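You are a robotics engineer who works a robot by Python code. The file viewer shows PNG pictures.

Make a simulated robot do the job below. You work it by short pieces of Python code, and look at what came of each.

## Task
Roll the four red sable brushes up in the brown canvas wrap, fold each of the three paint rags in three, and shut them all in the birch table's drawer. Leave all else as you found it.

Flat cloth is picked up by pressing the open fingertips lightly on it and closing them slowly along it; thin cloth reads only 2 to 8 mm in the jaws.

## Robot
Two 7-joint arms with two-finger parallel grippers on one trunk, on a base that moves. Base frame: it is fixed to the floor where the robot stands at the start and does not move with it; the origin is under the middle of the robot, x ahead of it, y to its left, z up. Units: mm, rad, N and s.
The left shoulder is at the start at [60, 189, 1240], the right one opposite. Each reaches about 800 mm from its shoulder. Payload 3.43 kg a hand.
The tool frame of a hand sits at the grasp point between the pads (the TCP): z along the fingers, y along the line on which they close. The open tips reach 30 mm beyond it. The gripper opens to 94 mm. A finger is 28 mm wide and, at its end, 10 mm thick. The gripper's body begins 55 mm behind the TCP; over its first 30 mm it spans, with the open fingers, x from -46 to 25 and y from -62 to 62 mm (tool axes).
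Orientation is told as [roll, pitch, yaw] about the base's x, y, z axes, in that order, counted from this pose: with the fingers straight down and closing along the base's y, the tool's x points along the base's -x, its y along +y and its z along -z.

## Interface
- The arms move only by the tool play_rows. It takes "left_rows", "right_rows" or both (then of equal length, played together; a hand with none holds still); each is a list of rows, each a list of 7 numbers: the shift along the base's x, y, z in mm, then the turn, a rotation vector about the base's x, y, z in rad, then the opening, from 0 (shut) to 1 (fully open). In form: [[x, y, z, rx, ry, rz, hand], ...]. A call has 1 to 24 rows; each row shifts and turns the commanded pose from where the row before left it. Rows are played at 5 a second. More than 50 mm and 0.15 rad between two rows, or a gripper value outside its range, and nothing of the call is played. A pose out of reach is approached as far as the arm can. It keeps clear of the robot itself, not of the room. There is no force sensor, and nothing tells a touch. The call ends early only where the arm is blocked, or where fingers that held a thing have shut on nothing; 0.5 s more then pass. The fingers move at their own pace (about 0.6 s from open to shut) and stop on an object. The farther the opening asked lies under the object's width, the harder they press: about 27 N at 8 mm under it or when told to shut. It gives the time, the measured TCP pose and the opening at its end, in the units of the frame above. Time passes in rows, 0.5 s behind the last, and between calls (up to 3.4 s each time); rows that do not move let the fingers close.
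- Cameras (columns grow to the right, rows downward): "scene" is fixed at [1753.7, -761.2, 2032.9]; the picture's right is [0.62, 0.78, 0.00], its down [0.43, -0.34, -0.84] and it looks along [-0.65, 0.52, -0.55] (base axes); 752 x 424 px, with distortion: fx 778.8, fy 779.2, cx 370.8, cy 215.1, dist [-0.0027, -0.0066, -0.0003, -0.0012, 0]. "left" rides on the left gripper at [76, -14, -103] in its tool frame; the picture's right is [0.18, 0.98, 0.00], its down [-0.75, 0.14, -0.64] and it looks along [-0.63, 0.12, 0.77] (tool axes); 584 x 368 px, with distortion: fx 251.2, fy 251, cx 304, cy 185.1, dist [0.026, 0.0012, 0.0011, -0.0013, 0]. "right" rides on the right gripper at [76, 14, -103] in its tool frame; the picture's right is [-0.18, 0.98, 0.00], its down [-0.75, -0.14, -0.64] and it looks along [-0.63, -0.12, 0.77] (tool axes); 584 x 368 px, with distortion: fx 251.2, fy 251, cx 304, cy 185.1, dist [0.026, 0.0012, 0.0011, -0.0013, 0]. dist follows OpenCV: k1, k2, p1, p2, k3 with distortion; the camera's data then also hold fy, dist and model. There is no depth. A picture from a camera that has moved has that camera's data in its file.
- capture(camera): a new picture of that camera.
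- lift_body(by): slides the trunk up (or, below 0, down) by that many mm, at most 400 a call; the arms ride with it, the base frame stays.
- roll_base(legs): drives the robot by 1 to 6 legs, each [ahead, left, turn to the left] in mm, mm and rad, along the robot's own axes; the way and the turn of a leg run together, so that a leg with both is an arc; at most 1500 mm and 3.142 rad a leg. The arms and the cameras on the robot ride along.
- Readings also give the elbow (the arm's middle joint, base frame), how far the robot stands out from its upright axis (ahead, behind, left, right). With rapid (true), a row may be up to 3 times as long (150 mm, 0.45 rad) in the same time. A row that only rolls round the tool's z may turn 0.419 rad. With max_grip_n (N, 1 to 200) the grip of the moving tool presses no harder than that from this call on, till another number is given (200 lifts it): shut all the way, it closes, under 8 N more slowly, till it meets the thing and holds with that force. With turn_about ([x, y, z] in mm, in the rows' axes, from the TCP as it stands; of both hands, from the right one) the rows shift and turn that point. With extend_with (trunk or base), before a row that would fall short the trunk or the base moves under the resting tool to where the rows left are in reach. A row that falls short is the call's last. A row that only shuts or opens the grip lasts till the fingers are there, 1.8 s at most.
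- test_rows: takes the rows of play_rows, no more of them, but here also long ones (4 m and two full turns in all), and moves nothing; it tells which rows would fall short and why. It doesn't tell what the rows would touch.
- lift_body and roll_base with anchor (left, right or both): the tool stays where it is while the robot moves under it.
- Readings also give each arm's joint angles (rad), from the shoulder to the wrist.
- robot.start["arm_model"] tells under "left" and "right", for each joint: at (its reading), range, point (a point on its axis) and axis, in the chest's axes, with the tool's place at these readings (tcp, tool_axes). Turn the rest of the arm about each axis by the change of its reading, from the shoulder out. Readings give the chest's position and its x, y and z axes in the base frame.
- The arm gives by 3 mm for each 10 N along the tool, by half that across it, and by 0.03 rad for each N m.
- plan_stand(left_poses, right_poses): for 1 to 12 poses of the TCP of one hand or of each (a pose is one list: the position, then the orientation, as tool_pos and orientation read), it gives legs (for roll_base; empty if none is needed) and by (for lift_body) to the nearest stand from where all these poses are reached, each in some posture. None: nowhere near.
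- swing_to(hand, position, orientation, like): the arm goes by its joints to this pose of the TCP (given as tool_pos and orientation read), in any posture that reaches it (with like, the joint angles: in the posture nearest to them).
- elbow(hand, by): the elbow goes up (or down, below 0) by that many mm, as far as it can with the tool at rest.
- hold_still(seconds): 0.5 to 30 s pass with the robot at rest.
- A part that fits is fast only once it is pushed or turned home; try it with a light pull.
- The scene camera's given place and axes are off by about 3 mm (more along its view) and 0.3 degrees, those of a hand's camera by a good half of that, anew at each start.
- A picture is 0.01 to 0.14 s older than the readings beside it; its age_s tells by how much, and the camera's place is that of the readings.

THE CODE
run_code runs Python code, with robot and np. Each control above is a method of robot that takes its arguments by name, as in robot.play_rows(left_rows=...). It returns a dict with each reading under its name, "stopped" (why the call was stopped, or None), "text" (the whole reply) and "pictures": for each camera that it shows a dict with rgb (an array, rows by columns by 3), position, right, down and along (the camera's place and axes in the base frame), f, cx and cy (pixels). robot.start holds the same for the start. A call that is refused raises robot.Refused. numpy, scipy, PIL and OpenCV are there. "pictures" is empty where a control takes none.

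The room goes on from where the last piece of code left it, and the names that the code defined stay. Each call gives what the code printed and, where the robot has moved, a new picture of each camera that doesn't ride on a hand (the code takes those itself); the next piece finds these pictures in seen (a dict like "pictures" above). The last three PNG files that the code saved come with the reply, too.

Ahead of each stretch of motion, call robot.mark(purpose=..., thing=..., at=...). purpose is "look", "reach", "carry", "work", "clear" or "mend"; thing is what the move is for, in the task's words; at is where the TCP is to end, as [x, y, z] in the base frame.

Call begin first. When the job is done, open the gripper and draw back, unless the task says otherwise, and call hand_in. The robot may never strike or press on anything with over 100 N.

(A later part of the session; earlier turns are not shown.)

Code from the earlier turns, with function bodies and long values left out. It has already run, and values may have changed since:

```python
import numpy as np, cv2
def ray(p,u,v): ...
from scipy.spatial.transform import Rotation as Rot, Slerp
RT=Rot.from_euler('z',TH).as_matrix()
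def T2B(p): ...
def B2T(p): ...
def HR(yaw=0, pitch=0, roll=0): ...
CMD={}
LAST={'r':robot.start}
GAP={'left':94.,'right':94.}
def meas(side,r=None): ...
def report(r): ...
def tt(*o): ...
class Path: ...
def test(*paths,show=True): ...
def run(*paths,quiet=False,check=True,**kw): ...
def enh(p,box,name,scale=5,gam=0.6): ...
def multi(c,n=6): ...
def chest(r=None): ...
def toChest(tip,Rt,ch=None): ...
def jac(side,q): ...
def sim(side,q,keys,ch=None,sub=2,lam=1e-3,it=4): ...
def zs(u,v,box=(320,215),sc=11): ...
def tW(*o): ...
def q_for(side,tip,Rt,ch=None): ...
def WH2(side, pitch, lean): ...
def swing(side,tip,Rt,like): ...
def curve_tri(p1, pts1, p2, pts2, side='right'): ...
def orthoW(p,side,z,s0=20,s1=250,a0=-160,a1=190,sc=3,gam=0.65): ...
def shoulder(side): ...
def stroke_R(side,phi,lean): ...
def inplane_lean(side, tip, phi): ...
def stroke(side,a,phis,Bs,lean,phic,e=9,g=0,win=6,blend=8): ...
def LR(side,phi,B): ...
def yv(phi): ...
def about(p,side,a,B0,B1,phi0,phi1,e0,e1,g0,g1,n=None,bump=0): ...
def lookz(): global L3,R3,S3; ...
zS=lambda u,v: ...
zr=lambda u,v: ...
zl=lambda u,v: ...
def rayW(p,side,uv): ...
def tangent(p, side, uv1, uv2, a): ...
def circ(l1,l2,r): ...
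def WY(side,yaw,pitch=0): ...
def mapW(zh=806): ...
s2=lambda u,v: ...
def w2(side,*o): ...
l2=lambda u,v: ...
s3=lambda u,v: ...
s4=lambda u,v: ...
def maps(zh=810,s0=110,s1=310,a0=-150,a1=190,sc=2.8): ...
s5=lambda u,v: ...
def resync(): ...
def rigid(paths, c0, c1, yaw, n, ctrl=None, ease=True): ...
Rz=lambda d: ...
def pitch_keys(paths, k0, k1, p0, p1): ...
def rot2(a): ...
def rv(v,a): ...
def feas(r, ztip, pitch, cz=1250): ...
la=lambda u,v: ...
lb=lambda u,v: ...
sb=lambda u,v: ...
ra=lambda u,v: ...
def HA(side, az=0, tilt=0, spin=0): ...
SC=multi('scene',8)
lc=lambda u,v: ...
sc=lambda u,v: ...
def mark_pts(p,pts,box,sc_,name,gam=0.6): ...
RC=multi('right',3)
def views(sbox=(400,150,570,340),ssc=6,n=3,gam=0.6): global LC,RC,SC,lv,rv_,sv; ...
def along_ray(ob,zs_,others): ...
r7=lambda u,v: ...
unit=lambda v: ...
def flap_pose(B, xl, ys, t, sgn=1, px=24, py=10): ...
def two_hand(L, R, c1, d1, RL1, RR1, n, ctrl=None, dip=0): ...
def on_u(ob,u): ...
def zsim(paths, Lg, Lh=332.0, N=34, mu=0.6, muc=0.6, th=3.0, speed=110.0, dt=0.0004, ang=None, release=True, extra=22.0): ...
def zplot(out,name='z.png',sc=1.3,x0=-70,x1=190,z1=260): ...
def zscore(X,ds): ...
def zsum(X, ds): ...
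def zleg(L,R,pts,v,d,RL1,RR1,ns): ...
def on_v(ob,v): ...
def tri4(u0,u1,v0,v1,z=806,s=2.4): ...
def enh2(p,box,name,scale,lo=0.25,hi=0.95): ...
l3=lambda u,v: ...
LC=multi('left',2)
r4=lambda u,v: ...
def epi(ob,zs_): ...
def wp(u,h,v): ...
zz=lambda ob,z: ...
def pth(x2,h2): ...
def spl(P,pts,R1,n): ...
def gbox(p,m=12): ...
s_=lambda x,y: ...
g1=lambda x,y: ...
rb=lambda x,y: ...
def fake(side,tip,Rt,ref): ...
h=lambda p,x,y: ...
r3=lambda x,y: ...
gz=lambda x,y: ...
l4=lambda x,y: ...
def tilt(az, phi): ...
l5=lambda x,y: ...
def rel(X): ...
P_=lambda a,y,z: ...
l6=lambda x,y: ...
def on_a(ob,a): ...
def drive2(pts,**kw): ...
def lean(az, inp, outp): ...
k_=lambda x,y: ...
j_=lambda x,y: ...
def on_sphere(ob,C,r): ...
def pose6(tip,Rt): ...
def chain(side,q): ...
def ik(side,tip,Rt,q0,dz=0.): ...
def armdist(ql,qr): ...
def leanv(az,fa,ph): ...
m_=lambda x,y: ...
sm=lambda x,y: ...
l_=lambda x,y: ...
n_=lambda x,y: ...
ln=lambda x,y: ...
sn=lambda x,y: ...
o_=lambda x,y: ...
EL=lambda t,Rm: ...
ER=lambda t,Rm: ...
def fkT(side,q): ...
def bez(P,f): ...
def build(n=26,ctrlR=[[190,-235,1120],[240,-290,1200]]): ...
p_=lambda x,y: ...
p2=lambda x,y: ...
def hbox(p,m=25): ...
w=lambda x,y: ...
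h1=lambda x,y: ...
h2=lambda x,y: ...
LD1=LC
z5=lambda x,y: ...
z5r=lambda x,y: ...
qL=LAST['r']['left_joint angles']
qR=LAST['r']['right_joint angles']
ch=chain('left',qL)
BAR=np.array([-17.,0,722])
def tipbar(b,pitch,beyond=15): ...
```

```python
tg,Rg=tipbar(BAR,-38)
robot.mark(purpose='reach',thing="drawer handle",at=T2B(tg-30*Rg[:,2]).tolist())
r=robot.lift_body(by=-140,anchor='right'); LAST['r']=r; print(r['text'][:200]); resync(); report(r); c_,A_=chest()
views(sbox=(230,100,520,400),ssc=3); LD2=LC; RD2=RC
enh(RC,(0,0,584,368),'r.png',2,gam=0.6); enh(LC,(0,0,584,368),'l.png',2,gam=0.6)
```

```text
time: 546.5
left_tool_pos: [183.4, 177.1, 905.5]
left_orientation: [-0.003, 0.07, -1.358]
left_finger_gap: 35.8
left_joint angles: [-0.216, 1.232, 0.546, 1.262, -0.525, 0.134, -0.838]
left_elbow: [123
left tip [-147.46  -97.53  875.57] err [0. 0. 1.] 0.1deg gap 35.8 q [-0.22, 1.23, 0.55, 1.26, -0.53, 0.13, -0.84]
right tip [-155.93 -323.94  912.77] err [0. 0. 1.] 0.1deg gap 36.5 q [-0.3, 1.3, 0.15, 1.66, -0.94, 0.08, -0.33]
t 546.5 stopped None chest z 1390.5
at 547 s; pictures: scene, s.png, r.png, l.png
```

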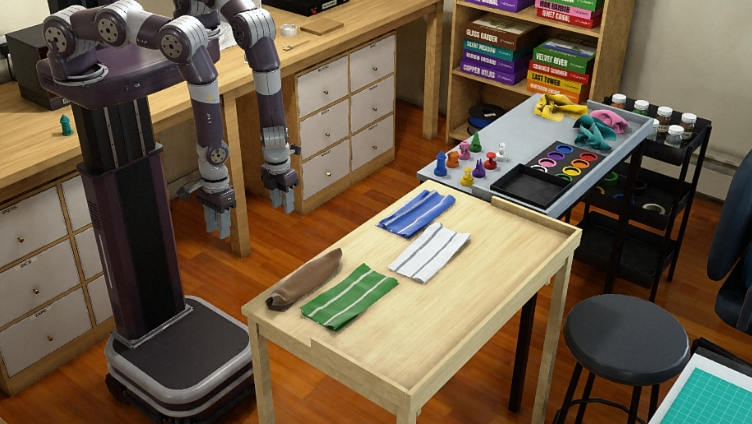

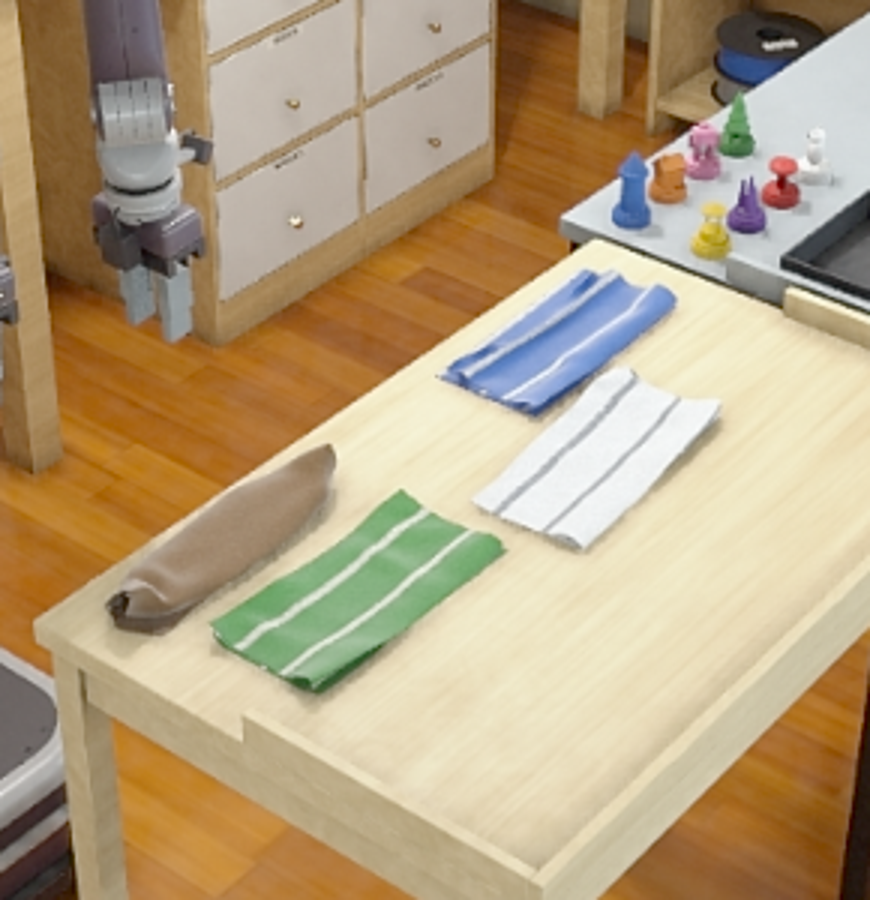

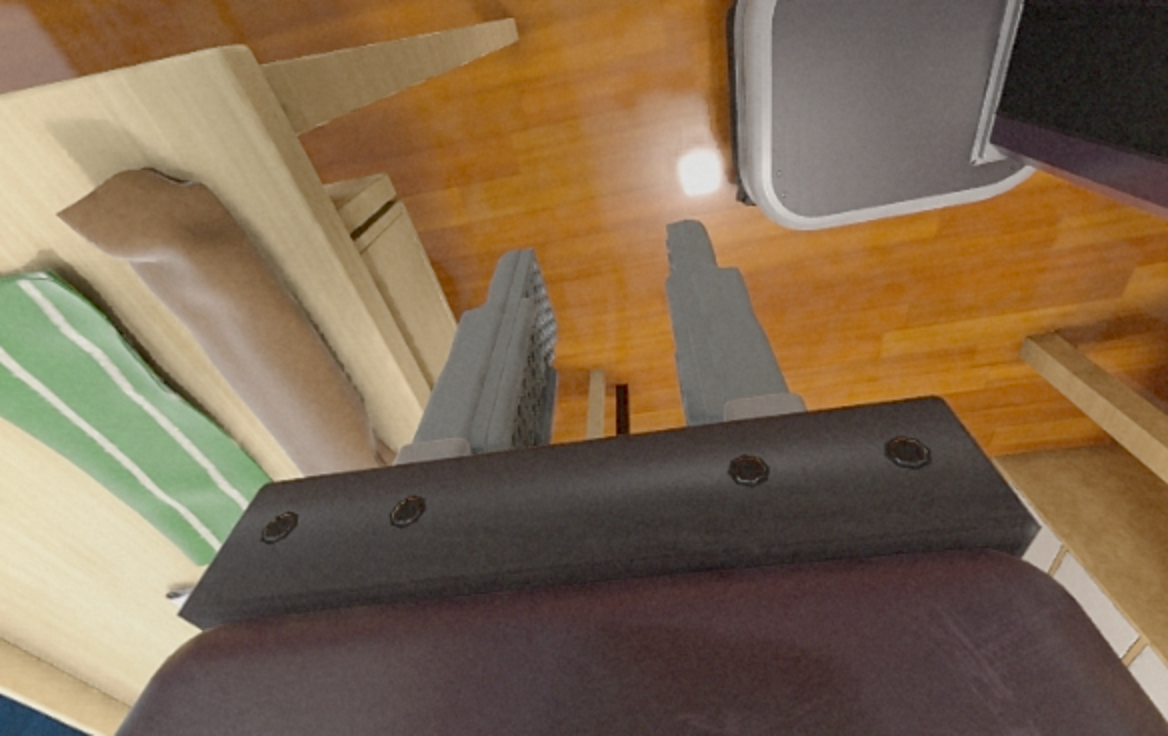

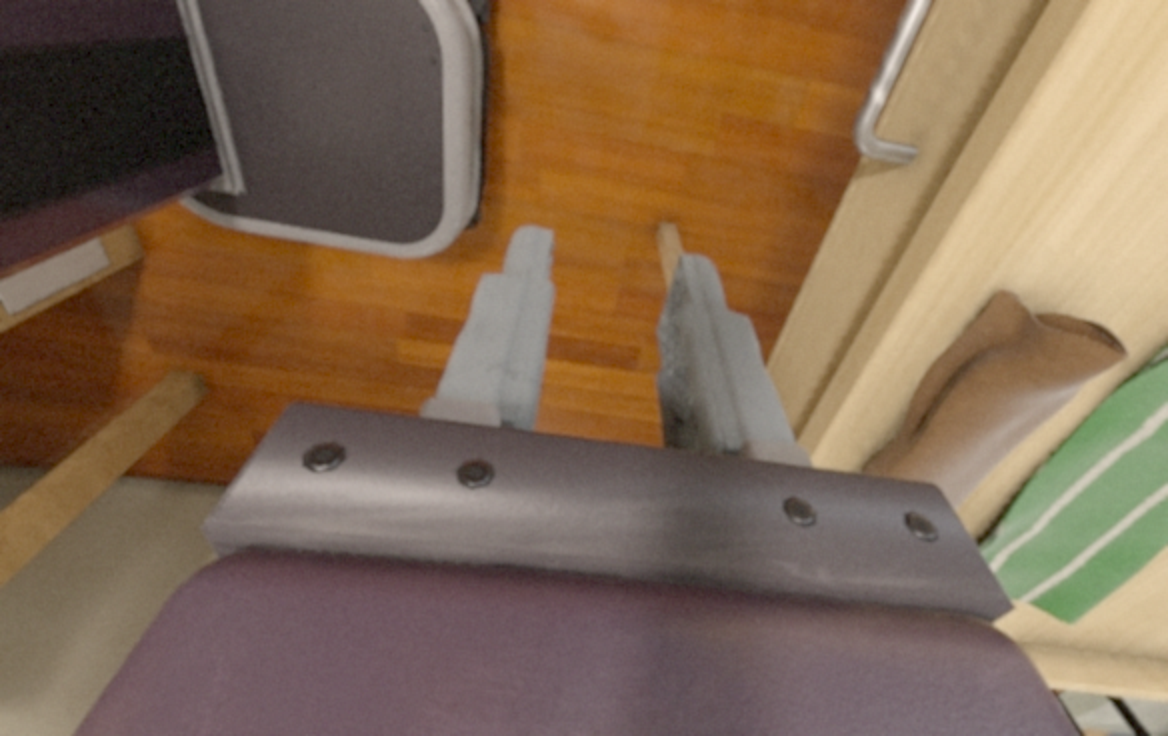

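```python
print(r['text'][-500:])
r=robot.lift_body(by=-110); LAST['r']=r; resync(); report(r); c_,A_=chest()
pre=tg-55*Rg[:,2]
qL=LAST['r']['left_joint angles']
q1,e=ik('left',pre,Rg,qL); print(q1.round(2),e)
L=Path('left'); 
n=9
for i in range(1,n+1):
    f=i/n; f=0.5*f+0.5*(3*f*f-2*f**3); t,R_=fkT('left',np.array(qL)+(q1-qL)*f); L.k.append((t,R_,36+(26-36)*f))
t0,R00=fkT('left',qL); print(t0,meas('left')[0])
for k in L.k: print(k[0].round(0),k[1][:,2].round(2))
L2=Path('left').to(pre,Rg,g=26,n=9)
print(sim('left',qL,L2.k).round(2)); test(L2)
```

```text
942.7]
right_orientation: [0.0, 0.066, 1.786]
right_finger_gap: 36.5
right_joint angles: [-0.3, 1.302, 0.148, 1.662, -0.939, 0.08, -0.328]
right_elbow: [180.0, -50.0, 1418.0]
right hand out of reach, approached as far as the arm can: row 1
trunk travel left (down, up): [-963.0, 27.0]
robot x, y, heading: [-193.1, -33.6, 0.217]
stands out: [460.0, 260.0, 270.0, 270.0]
chest position: [-189.6, -34.6, 1390.5]
chest axes: [[0.9761, 0.2175, -0.0022], [-0.2175, 0.9761, -0.0001], [0.0021, 0.0006, 1.0]]
left tip [-148.1   -97.18  765.37] err [0. 0. 1.] 0.1deg gap 35.8 q [-0.22, 1.26, 0.53, 1.26, -0.54, 0.13, -0.83]
right tip [-155.92 -324.35  802.87] err [0. 0. 1.] 0.1deg gap 36.5 q [-0.3, 1.3, 0.18, 1.62, -0.91, 0.08, -0.36]
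t 548.4 stopped None chest z 1285.9
[ 0.12  1.39  0.69  1.06 -0.13 -0.65 -1.57] 0.002234792118936803
[-149.05  -98.4   766.52] [-148.1   -97.18  765.37]
[-142.  -98.  761.] [ 0.03  0.03 -1.  ]
[-131.  -97.  755.] [ 0.08 -0.01 -1.  ]
[-117.  -92.  750.] [ 0.16 -0.06 -0.99]
[-101.  -83.  746.] [ 0.24 -0.09 -0.97]
[-84. -69. 744.] [ 0.34 -0.1  -0.94]
[-69. -52. 745.] [ 0.43 -0.09 -0.9 ]
[-56. -33. 747.] [ 0.51 -0.06 -0.86]
[-47. -14. 751.] [ 0.57 -0.03 -0.82]
[-42.   0. 753.] [ 0.62  0.   -0.79]
[[-0.19  1.14  0.81  1.06 -0.77  0.1  -0.62  0.  ]
 [-0.16  1.05  1.08  0.82 -0.9   0.09 -0.52  0.  ]
 [-0.12  1.    1.28  0.6  -0.98  0.08 -0.48  0.  ]
 [-0.08  1.    1.43  0.39 -1.05  0.07 -0.46  0.  ]
 [-0.03  1.04  1.53  0.18 -1.09  0.04 -0.46  0.  ]
 [ 0.01  1.09  1.53  0.13 -2.84  0.05  1.25  0.11]
 [-0.01  1.13  1.48  0.13 -2.84  0.11  1.28 19.74]
 [-0.04  1.18  1.44  0.13 -2.84  0.19  1.31 38.63]
 [-0.07  1.23  1.4   0.13 -2.84  0.28  1.34 56.4 ]]
left hand would fall short: row 7, 8, 9 (row 7: joint 4 at its end (1 is at the shoulder); short by 15.0 mm and 0.07 rad; another posture of the arm reaches the last pose; with extend_with the robot looks for a place from which the rows are in reach)
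at 548 s; pictures: scene
```

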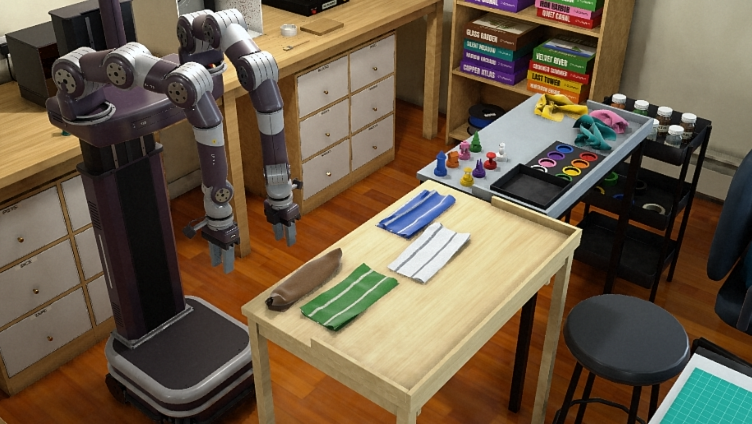

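```python
def jpath(side,tip,Rt,g1,n,like=None,P=None,q0=None,via=None):
    global c_,A_
    c_,A_=chest()
    q0=np.array(LAST['r'][side+'_joint angles'] if q0 is None else q0); q1,e=ik(side,tip,Rt,q0 if like is None else np.array(like,float)); assert e<0.5,e
    P=P or Path(side); p0,R0_,g0=P.cur; t0,Rq0=fkT(side,q0); off=p0-t0; rv=Rot.from_matrix(R0_@Rq0.T).as_rotvec()
    for i in range(1,n+1):
        f=i/n; f=0.5*f+0.5*(3*f*f-2*f**3); t,R_=fkT(side,q0+(q1-q0)*f if via is None else bez([q0,via,q1],f))
        P.k.append((t+off*(1-f),Rot.from_rotvec(rv*(1-f)).as_matrix()@R_,g0+(g1-g0)*f))
    P.k[-1]=(np.array(tip,float),Rt,g1); P.q1=q1
    return P
L=jpath('left',pre,Rg,26,9)
s_=sim('left',qL,L.k); print(s_.round(2))
if test(L) and s_[-1,5]<0:
    robot.mark(purpose='reach',thing="drawer handle",at=T2B(tg-30*Rg[:,2]).tolist())
    run(L)
    LD3=multi('left',2); enh(LD3,(0,0,584,368),'l.png',2,gam=0.6)
```

```text
[[-0.19  1.29  0.5   1.26 -0.53  0.07 -0.87  0.  ]
 [-0.15  1.3   0.53  1.23 -0.55 -0.01 -0.87  0.  ]
 [-0.11  1.27  0.65  1.12 -0.56 -0.08 -0.91  0.  ]
 [-0.07  1.24  0.79  1.   -0.5  -0.16 -1.    0.  ]
 [-0.02  1.23  0.89  0.89 -0.42 -0.24 -1.13  0.  ]
 [ 0.02  1.23  0.96  0.8  -0.33 -0.32 -1.26  0.  ]
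 [ 0.06  1.24  1.01  0.75 -0.26 -0.4  -1.38  0.  ]
 [ 0.1   1.25  1.04  0.71 -0.2  -0.47 -1.47  0.  ]
 [ 0.12  1.26  1.05  0.69 -0.15 -0.53 -1.53  0.  ]]
every row is in reach
left tip [-41.72   0.38 754.62] err [-0.09  0.38  1.1 ] 0.2deg gap 25.7 q [0.12, 1.24, 1.1, 0.65, -0.14, -0.51, -1.54]
right tip [-155.76 -324.08  802.57] err [0.16 0.27 0.7 ] 0.1deg gap 36.5 q [-0.3, 1.31, 0.18, 1.62, -0.91, 0.08, -0.36]
t 550.8 stopped None chest z 1286.8
at 551 s; pictures: scene, l.png
```

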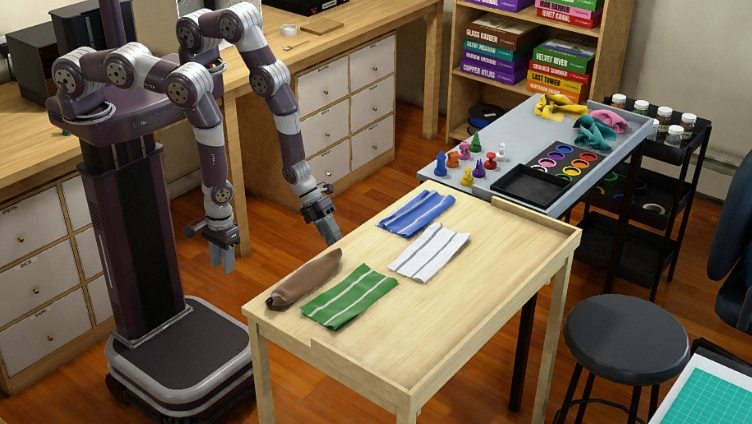

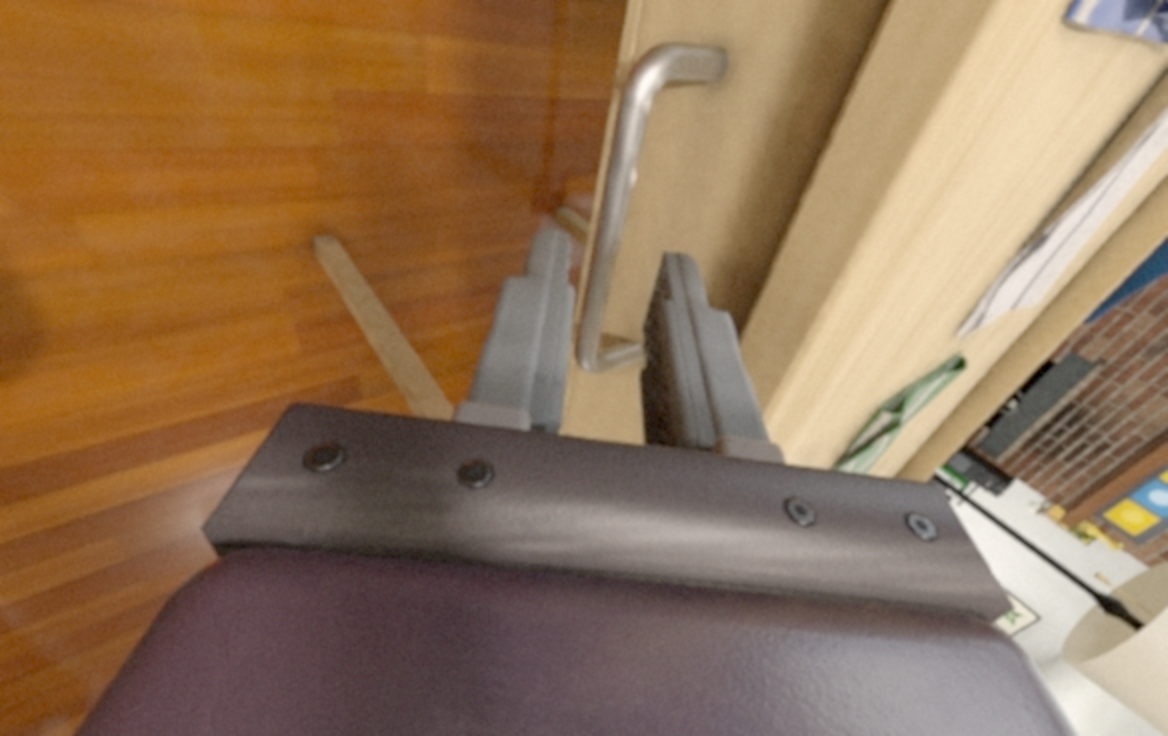

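```python
o=lambda P,x,y:(P,*zs(x,y,(0,0),2))
def plane(a,b):
    o1,d1=ray(*a); _,d2=ray(*b); n=np.cross(d1,d2); n/=np.linalg.norm(n); return B2T(o1),RT.T@n
pl=[plane(o(LD3,634,110),o(LD3,590,340)),plane(o(LD2,918,0),o(LD2,868,120)),plane((LD1,360+412/5,0),(LD1,360+305/5,280/5))]
for v in (-40,0,40):
    A=np.array([[n[0],n[2]] for _,n in pl]); b=np.array([n@p-n[1]*v for p,n in pl]); x=np.linalg.lstsq(A,b,rcond=None)[0]; print(v,x.round(1),(A@x-b).round(1))
print('bend',tt(o(LD3,588,364),o(LD2,864,146),o(LD1,840,130)))
print('root',tt(o(LD3,645,350),o(LD2,913,153),o(LD1,883,138)))
for z in (715,720,725): print(z,zz(o(LD3,722,62),z),zz(o(LD3,645,68),z))
```

```text
-40 [-17.3 725.5] [ 0.1 -0.7  0.6]
0 [-20.1 728.1] [ 0.1 -0.7  0.6]
40 [-22.9 730.6] [ 0.1 -0.7  0.6]
bend (array([-11.63, -66.19, 721.87]), [0.2, 0.6, 0.7])
root (array([ 14.42, -64.15, 727.13]), [2.8, 1.5, 1.3])
715 [ 28.  54. 715.] [ -7.  50. 715.]
720 [ 22.  54. 720.] [-12.  51. 720.]
725 [ 16.  55. 725.] [-17.  52. 725.]
at 551 s; pictures: none, as the robot has not moved
```

```python
BAR=np.array([-17.5,-2,725]); tg,Rg=tipbar(BAR,-38)
L=Path('left').to(tg-[0,0,1],Rg,n=4).grip(0,1)
try: run(L,max_grip_n=200)
except RuntimeError as e: print(e)
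LD4=multi('left',2); enh(LD4,(0,0,584,368),'l.png',2,gam=0.6)
```

```text
left tip [ -8.94  -2.04 713.46] err [-0.67 -0.04  1.28] 0.5deg gap 9.6 q [0.1, 1.54, 0.85, 0.47, -0.16, -0.39, -1.5]
right tip [-156.1  -323.8   802.87] err [-0.19  0.55  1.  ] 0.1deg gap 36.5 q [-0.3, 1.3, 0.19, 1.62, -0.92, 0.08, -0.35]
t 552.4 stopped None chest z 1286.8
at 552 s; pictures: scene, l.png
```

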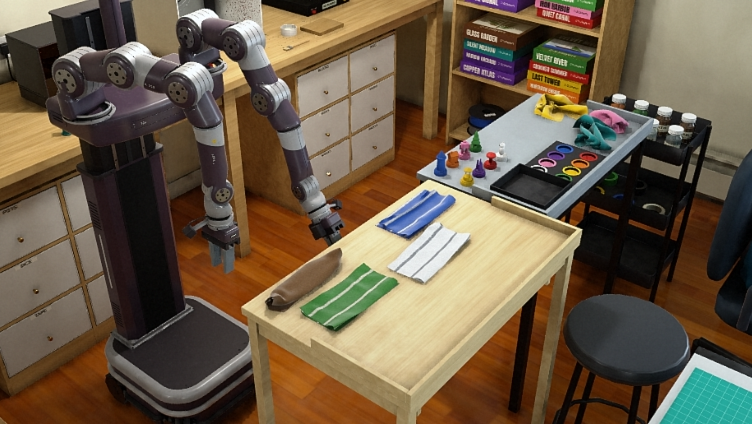

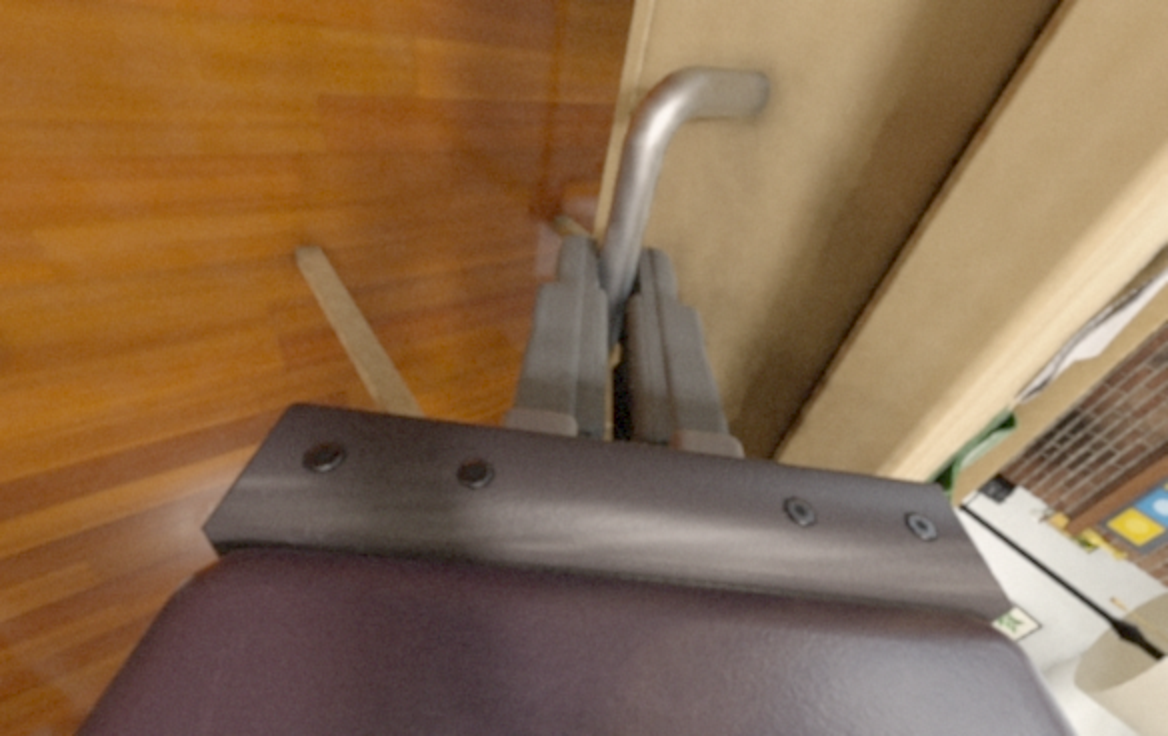

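```python
def pull(P,b0,b1,p0,p1,n,beyond=15):
    for i in range(1,n+1):
        f=i/n; f=0.4*f+0.6*(3*f*f-2*f**3); t,R_=tipbar(np.array(b0)+(np.array(b1)-b0)*f,p0+(p1-p0)*f,beyond); P.k.append((t-[0,0,1],R_,P.cur[2]))
    return P
L=pull(Path('left'),BAR,BAR+[-190,0,0],-38,-17,10)
print(sim('left',LAST['r']['left_joint angles'],L.k)[-1].round(2))
t,R_=tipbar(BAR+[-280,0,0],-8)
robot.mark(purpose='work',thing="birch table's drawer",at=T2B(t-30*R_[:,2]).tolist())
try: run(L)
except RuntimeError as e: print(e)
views(sbox=(200,170,420,400),ssc=4); LD5=LC; RD5=RC; SD5=SC
enh(RC,(0,0,584,368),'r.png',2,gam=0.6); enh(LC,(0,0,584,368),'l.png',2,gam=0.6)
```

```text
[ 0.16  1.17  1.25  0.83 -0.12 -0.4  -1.61  0.  ]
left tip [-193.1    -2.01  712.95] err [10.02 -0.01  3.3 ] 1.6deg gap 9.8 q [0.15, 1.16, 1.24, 0.85, -0.13, -0.43, -1.59]
right tip [-155.23 -323.93  802.47] err [0.68 0.43 0.6 ] 0.2deg gap 36.5 q [-0.3, 1.3, 0.19, 1.62, -0.92, 0.08, -0.35]
t 554.8 stopped None chest z 1286.9
at 555 s; pictures: scene, s.png, r.png, l.png
```

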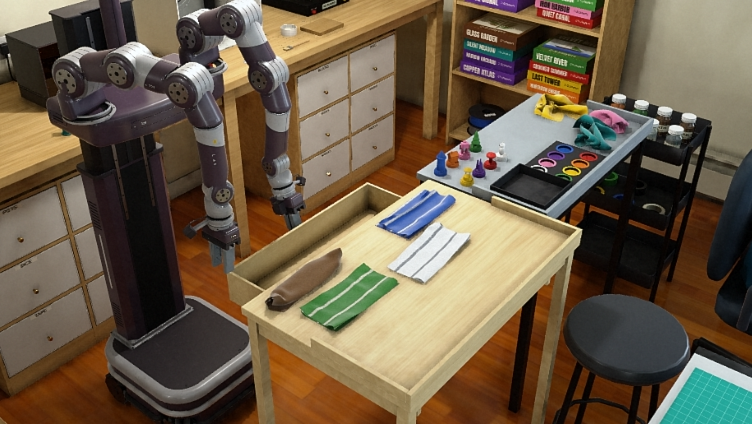

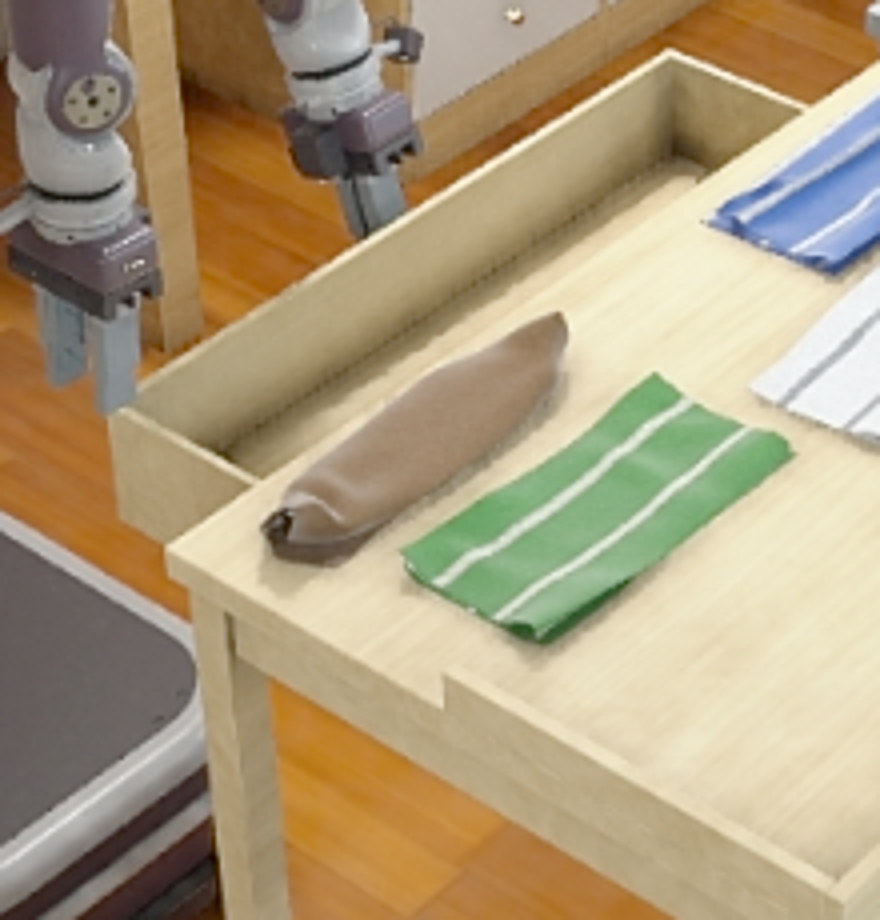

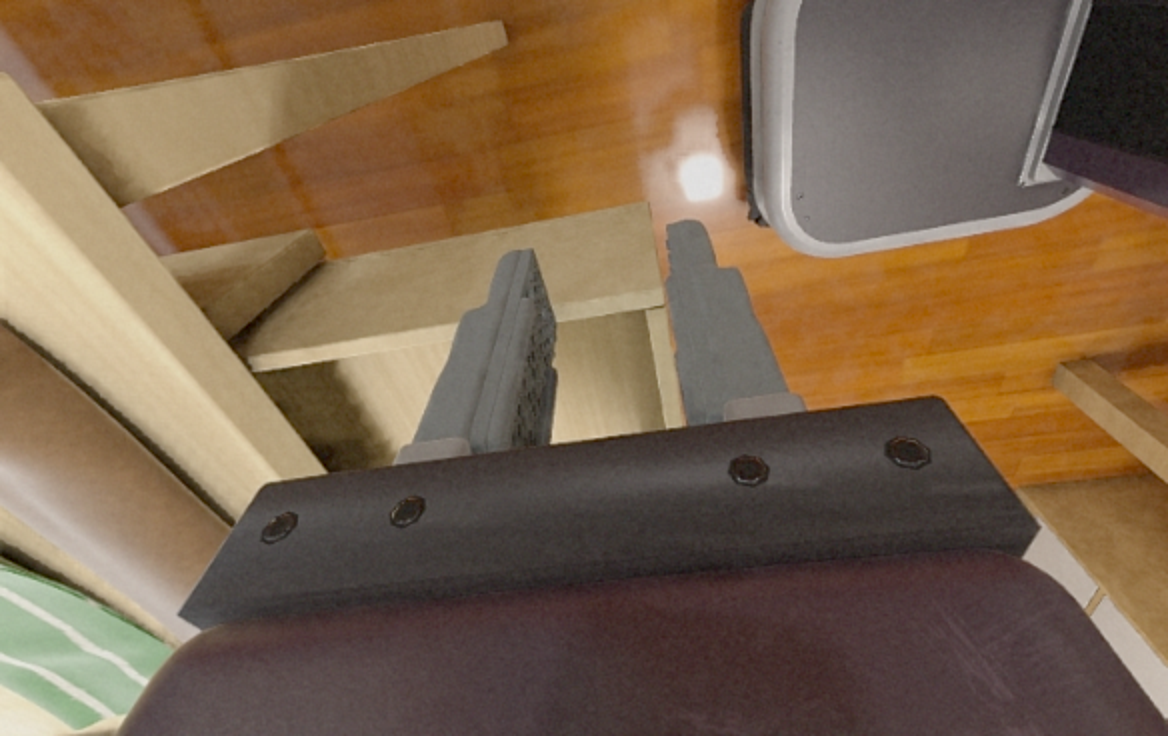

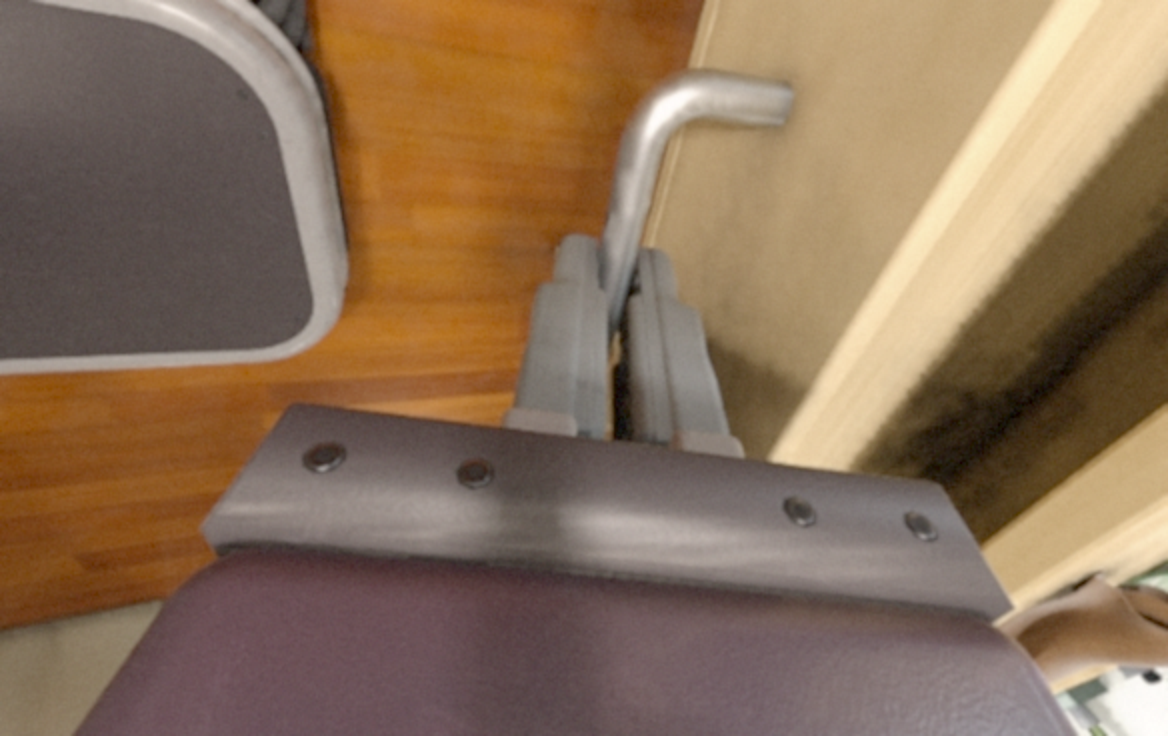

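```python
r=robot.capture(camera='left'); print(r['text'][:700])
if 'left_tool_pos' in r: print(meas('left',r)[0]-CMD['left'][0])
for z in (660,670,690): print(z,zz((SD5,548,284),z))
```

```text
taken
660 [471. 323. 660.]
670 [477. 311. 670.]
690 [487. 286. 690.]
at 555 s; pictures: none, as the robot has not moved
```

```python
r=robot.hold_still(seconds=0.5); report(r)
p,Rm=meas('left'); print(np.degrees(Rot.from_matrix(Rm@CMD['left'][1].T).as_rotvec()))
```

```text
left tip [-193.1    -2.06  712.95] err [10.02 -0.06  3.3 ] 1.6deg gap 9.8 q [0.15, 1.16, 1.24, 0.85, -0.13, -0.43, -1.59]
right tip [-155.08 -323.85  802.37] err [0.83 0.5  0.5 ] 0.1deg gap 36.5 q [-0.3, 1.3, 0.19, 1.62, -0.92, 0.08, -0.35]
t 555.3 stopped None chest z 1286.9
[-0.4  -1.51  0.34]
at 555 s; pictures: scene
```

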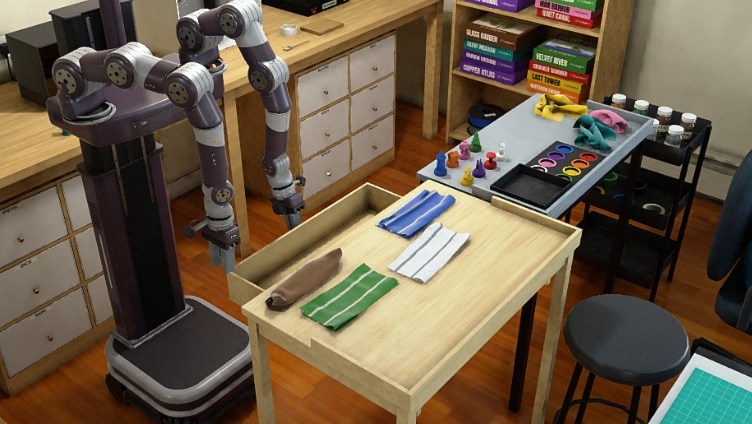

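```python
L=Path('left').by([-3,0,0],n=2)
r=robot.play_rows(left_rows=L.rows()); CMD['left']=(L.cur[0],L.cur[1]); report(r)
```

```text
left tip [-196.78   -2.07  712.85] err [ 9.33 -0.07  3.2 ] 1.6deg gap 9.8 q [0.16, 1.16, 1.24, 0.85, -0.13, -0.44, -1.6]
right tip [-155.11 -323.95  802.47] err [0.81 0.41 0.6 ] 0.1deg gap 36.5 q [-0.3, 1.3, 0.19, 1.62, -0.92, 0.08, -0.35]
t 555.9 stopped None chest z 1286.8
at 556 s; pictures: scene
```

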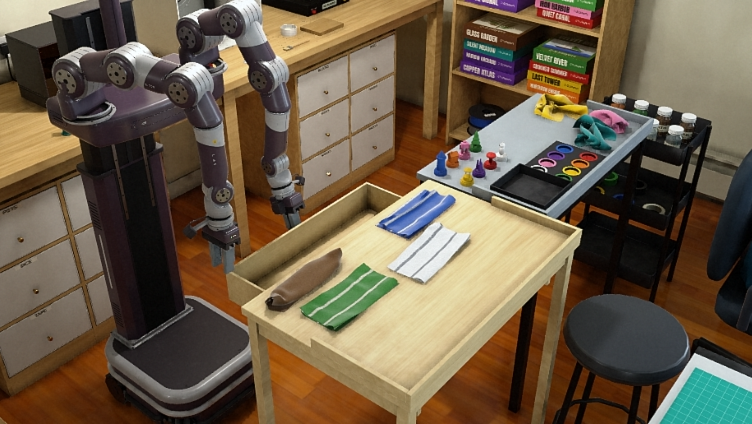

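```python
def play(P,**kw):
    r=robot.play_rows(**{P.side+'_rows':P.rows()},**kw); LAST['r']=r; CMD[P.side]=(P.cur[0].copy(),P.cur[1].copy()); GAP[P.side]=P.cur[2]
    return r
x=193; pt=-17
for x1,p1,n in ((255,-10,5),(269,-9,1),(283,-8,1),(297,-7,1),(311,-6,1)):
    L=pull(Path('left'),BAR+[-x,0,2],BAR+[-x1,0,2],pt,p1,n)
    if not test(L,show=False): break
    r=play(L); x,pt=x1,p1
    e=meas('left')[0]-CMD['left'][0]; print(x1,e.round(1),r['stopped'],r['left_finger_gap'])
    if e[0]>14 or r['stopped']: break
report(r)
views(sbox=(170,160,420,400),ssc=4); LD6=LC; RD6=RC; SD6=SC
enh(RC,(0,0,584,368),'r.png',2,gam=0.6); enh(LC,(0,0,584,368),'l.png',2,gam=0.6)
```

```text
255 [ 9.1 -0.1  1.6] None 9.8
269 [ 9.3 -0.   1.6] None 9.8
283 [8.7 0.  1.6] None 9.8
297 [ 8.5 -0.   1.3] None 9.8
311 [15.1  0.2  1.5] None 9.8
left tip [-311.78   -1.82  712.59] err [15.15  0.18  1.5 ] 2.0deg gap 9.8 q [0.24, 1.09, 1.38, 1.0, -0.08, -0.47, -1.73]
right tip [-153.97 -324.71  801.97] err [ 1.94 -0.36  0.1 ] 0.2deg gap 36.5 q [-0.3, 1.3, 0.2, 1.62, -0.92, 0.08, -0.35]
t 559.8 stopped None chest z 1286.7
at 560 s; pictures: scene, s.png, r.png, l.png
```

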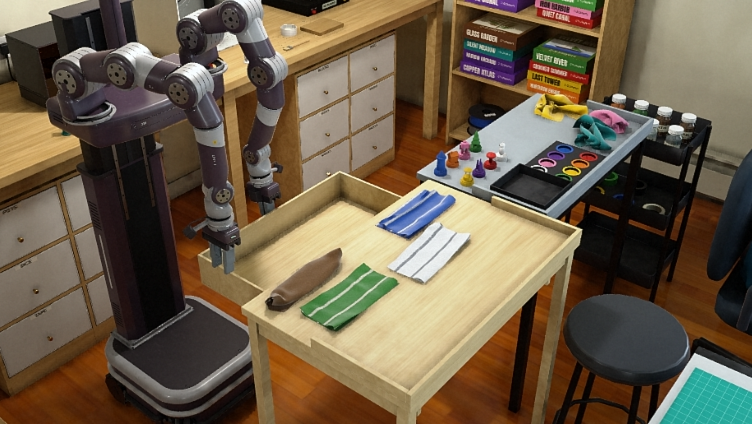

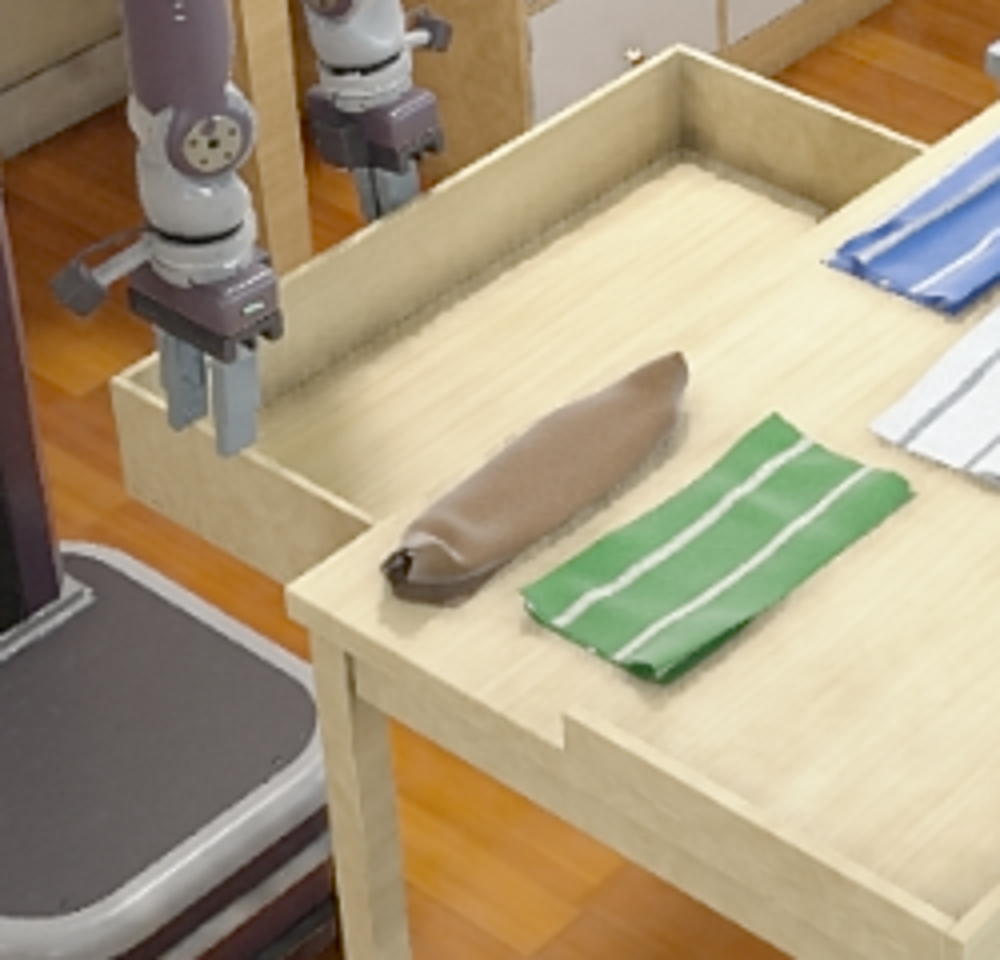

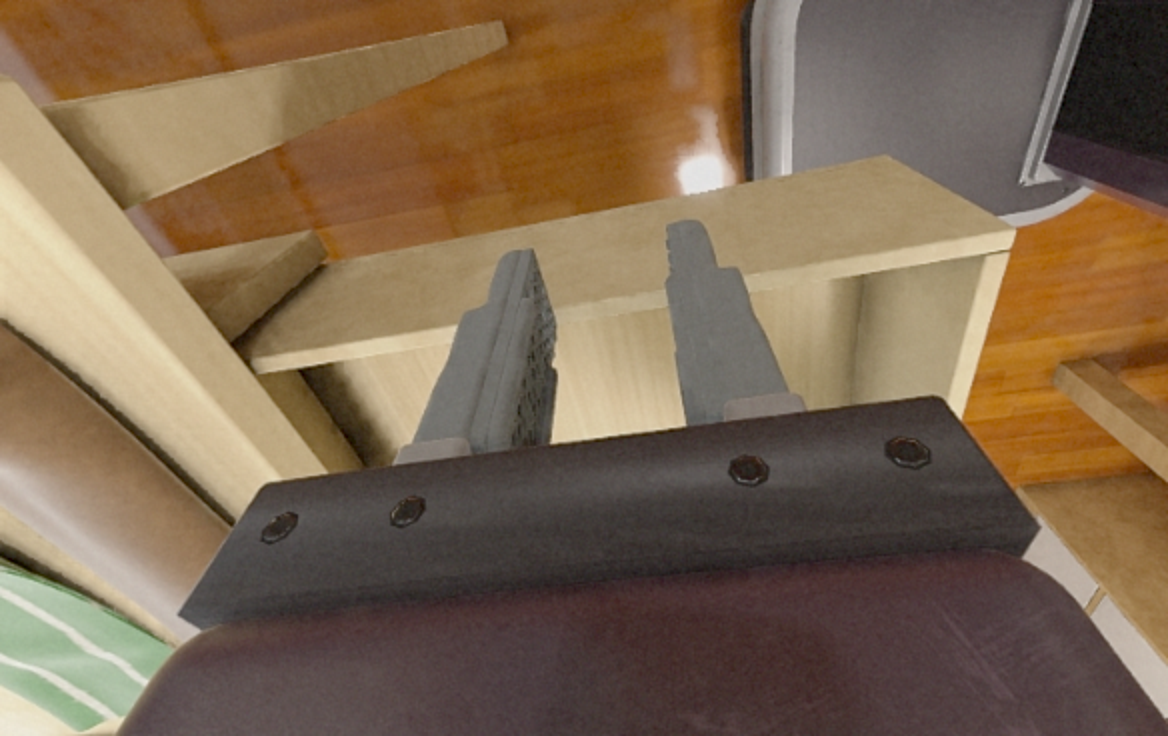

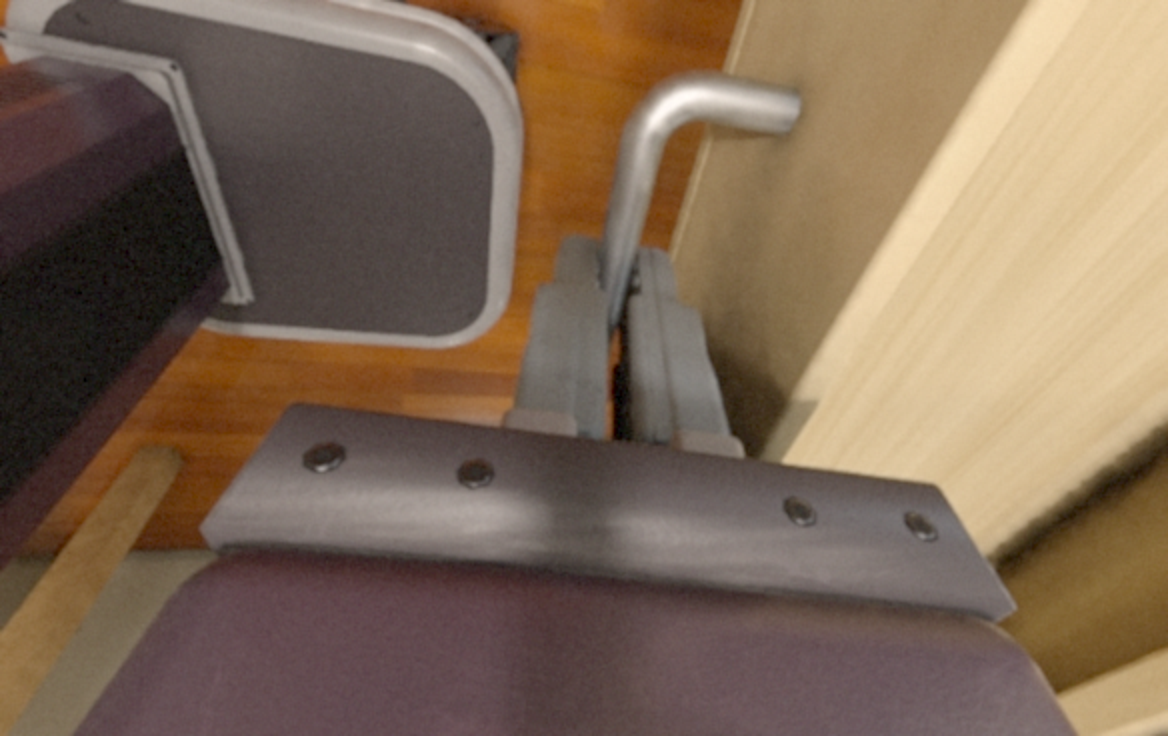

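```python
S6=lambda x,y:(SD6,*zs(x,y,(170,160),4))
print('front right top outer',tt(S6(110,378),o(RD6,1016,230)))
print('front right top inner',tt(S6(128,378),o(RD6,986,255)))
print('front right bottom',tt(S6(126,497),o(RD6,885,155)))
for z in (765,770,775):
    print(z,'R cam: outer',zz(o(RD6,1016,230),z),'inner',zz(o(RD6,986,255),z),'side inner back',zz(o(RD6,257,374),z),'back wall',zz(o(RD6,300,370),z),zz(o(RD6,365,465),z))
    print('   scene: left inner top',zz(S6(682,52),z),zz(S6(910,158),z),'right inner',zz(S6(128,378),z),zz(S6(372,522),z))
for z in (675,680,685,690): print(z,'floor corner left',zz(S6(682,148),z),'R floor/front',zz(o(RD6,862,278),z),zz(o(RD6,853,400),z))
enh(RD6,(100,140,240,260),'r.png',7,gam=0.5)
```

```text
front right top outer (array([-283.88, -306.  ,  779.89]), [0.6, 0.6])
front right top inner (array([-279.91, -295.13,  775.07]), [1.5, 1.5])
front right bottom (array([-289.11, -303.62,  672.55]), [0.0, 0.0])
765 R cam: outer [-295. -299.  765.] inner [-287. -291.  765.] side inner back [   6. -289.  765.] back wall [ -13. -288.  765.] [ -13. -228.  765.]
   scene: left inner top [-287.  299.  765.] [-42. 284. 765.] right inner [-291. -285.  765.] [ -43. -292.  765.]
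770 R cam: outer [-291. -301.  770.] inner [-284. -294.  770.] side inner back [   1. -292.  770.] back wall [ -17. -291.  770.] [ -17. -233.  770.]
   scene: left inner top [-281.  292.  770.] [-37. 278. 770.] right inner [-285. -289.  770.] [ -38. -296.  770.]
775 R cam: outer [-288. -304.  775.] inner [-281. -296.  775.] side inner back [  -4. -295.  775.] back wall [ -22. -294.  775.] [ -22. -238.  775.]
   scene: left inner top [-275.  286.  775.] [-32. 271. 775.] right inner [-280. -294.  775.] [ -33. -301.  775.]
675 floor corner left [-287.  295.  675.] R floor/front [-284. -238.  675.] [-288. -146.  675.]
680 floor corner left [-281.  289.  680.] R floor/front [-282. -241.  680.] [-286. -151.  680.]
685 floor corner left [-276.  283.  685.] R floor/front [-280. -244.  685.] [-284. -155.  685.]
690 floor corner left [-270.  277.  690.] R floor/front [-278. -247.  690.] [-281. -160.  690.]
at 560 s; pictures: r.png
```

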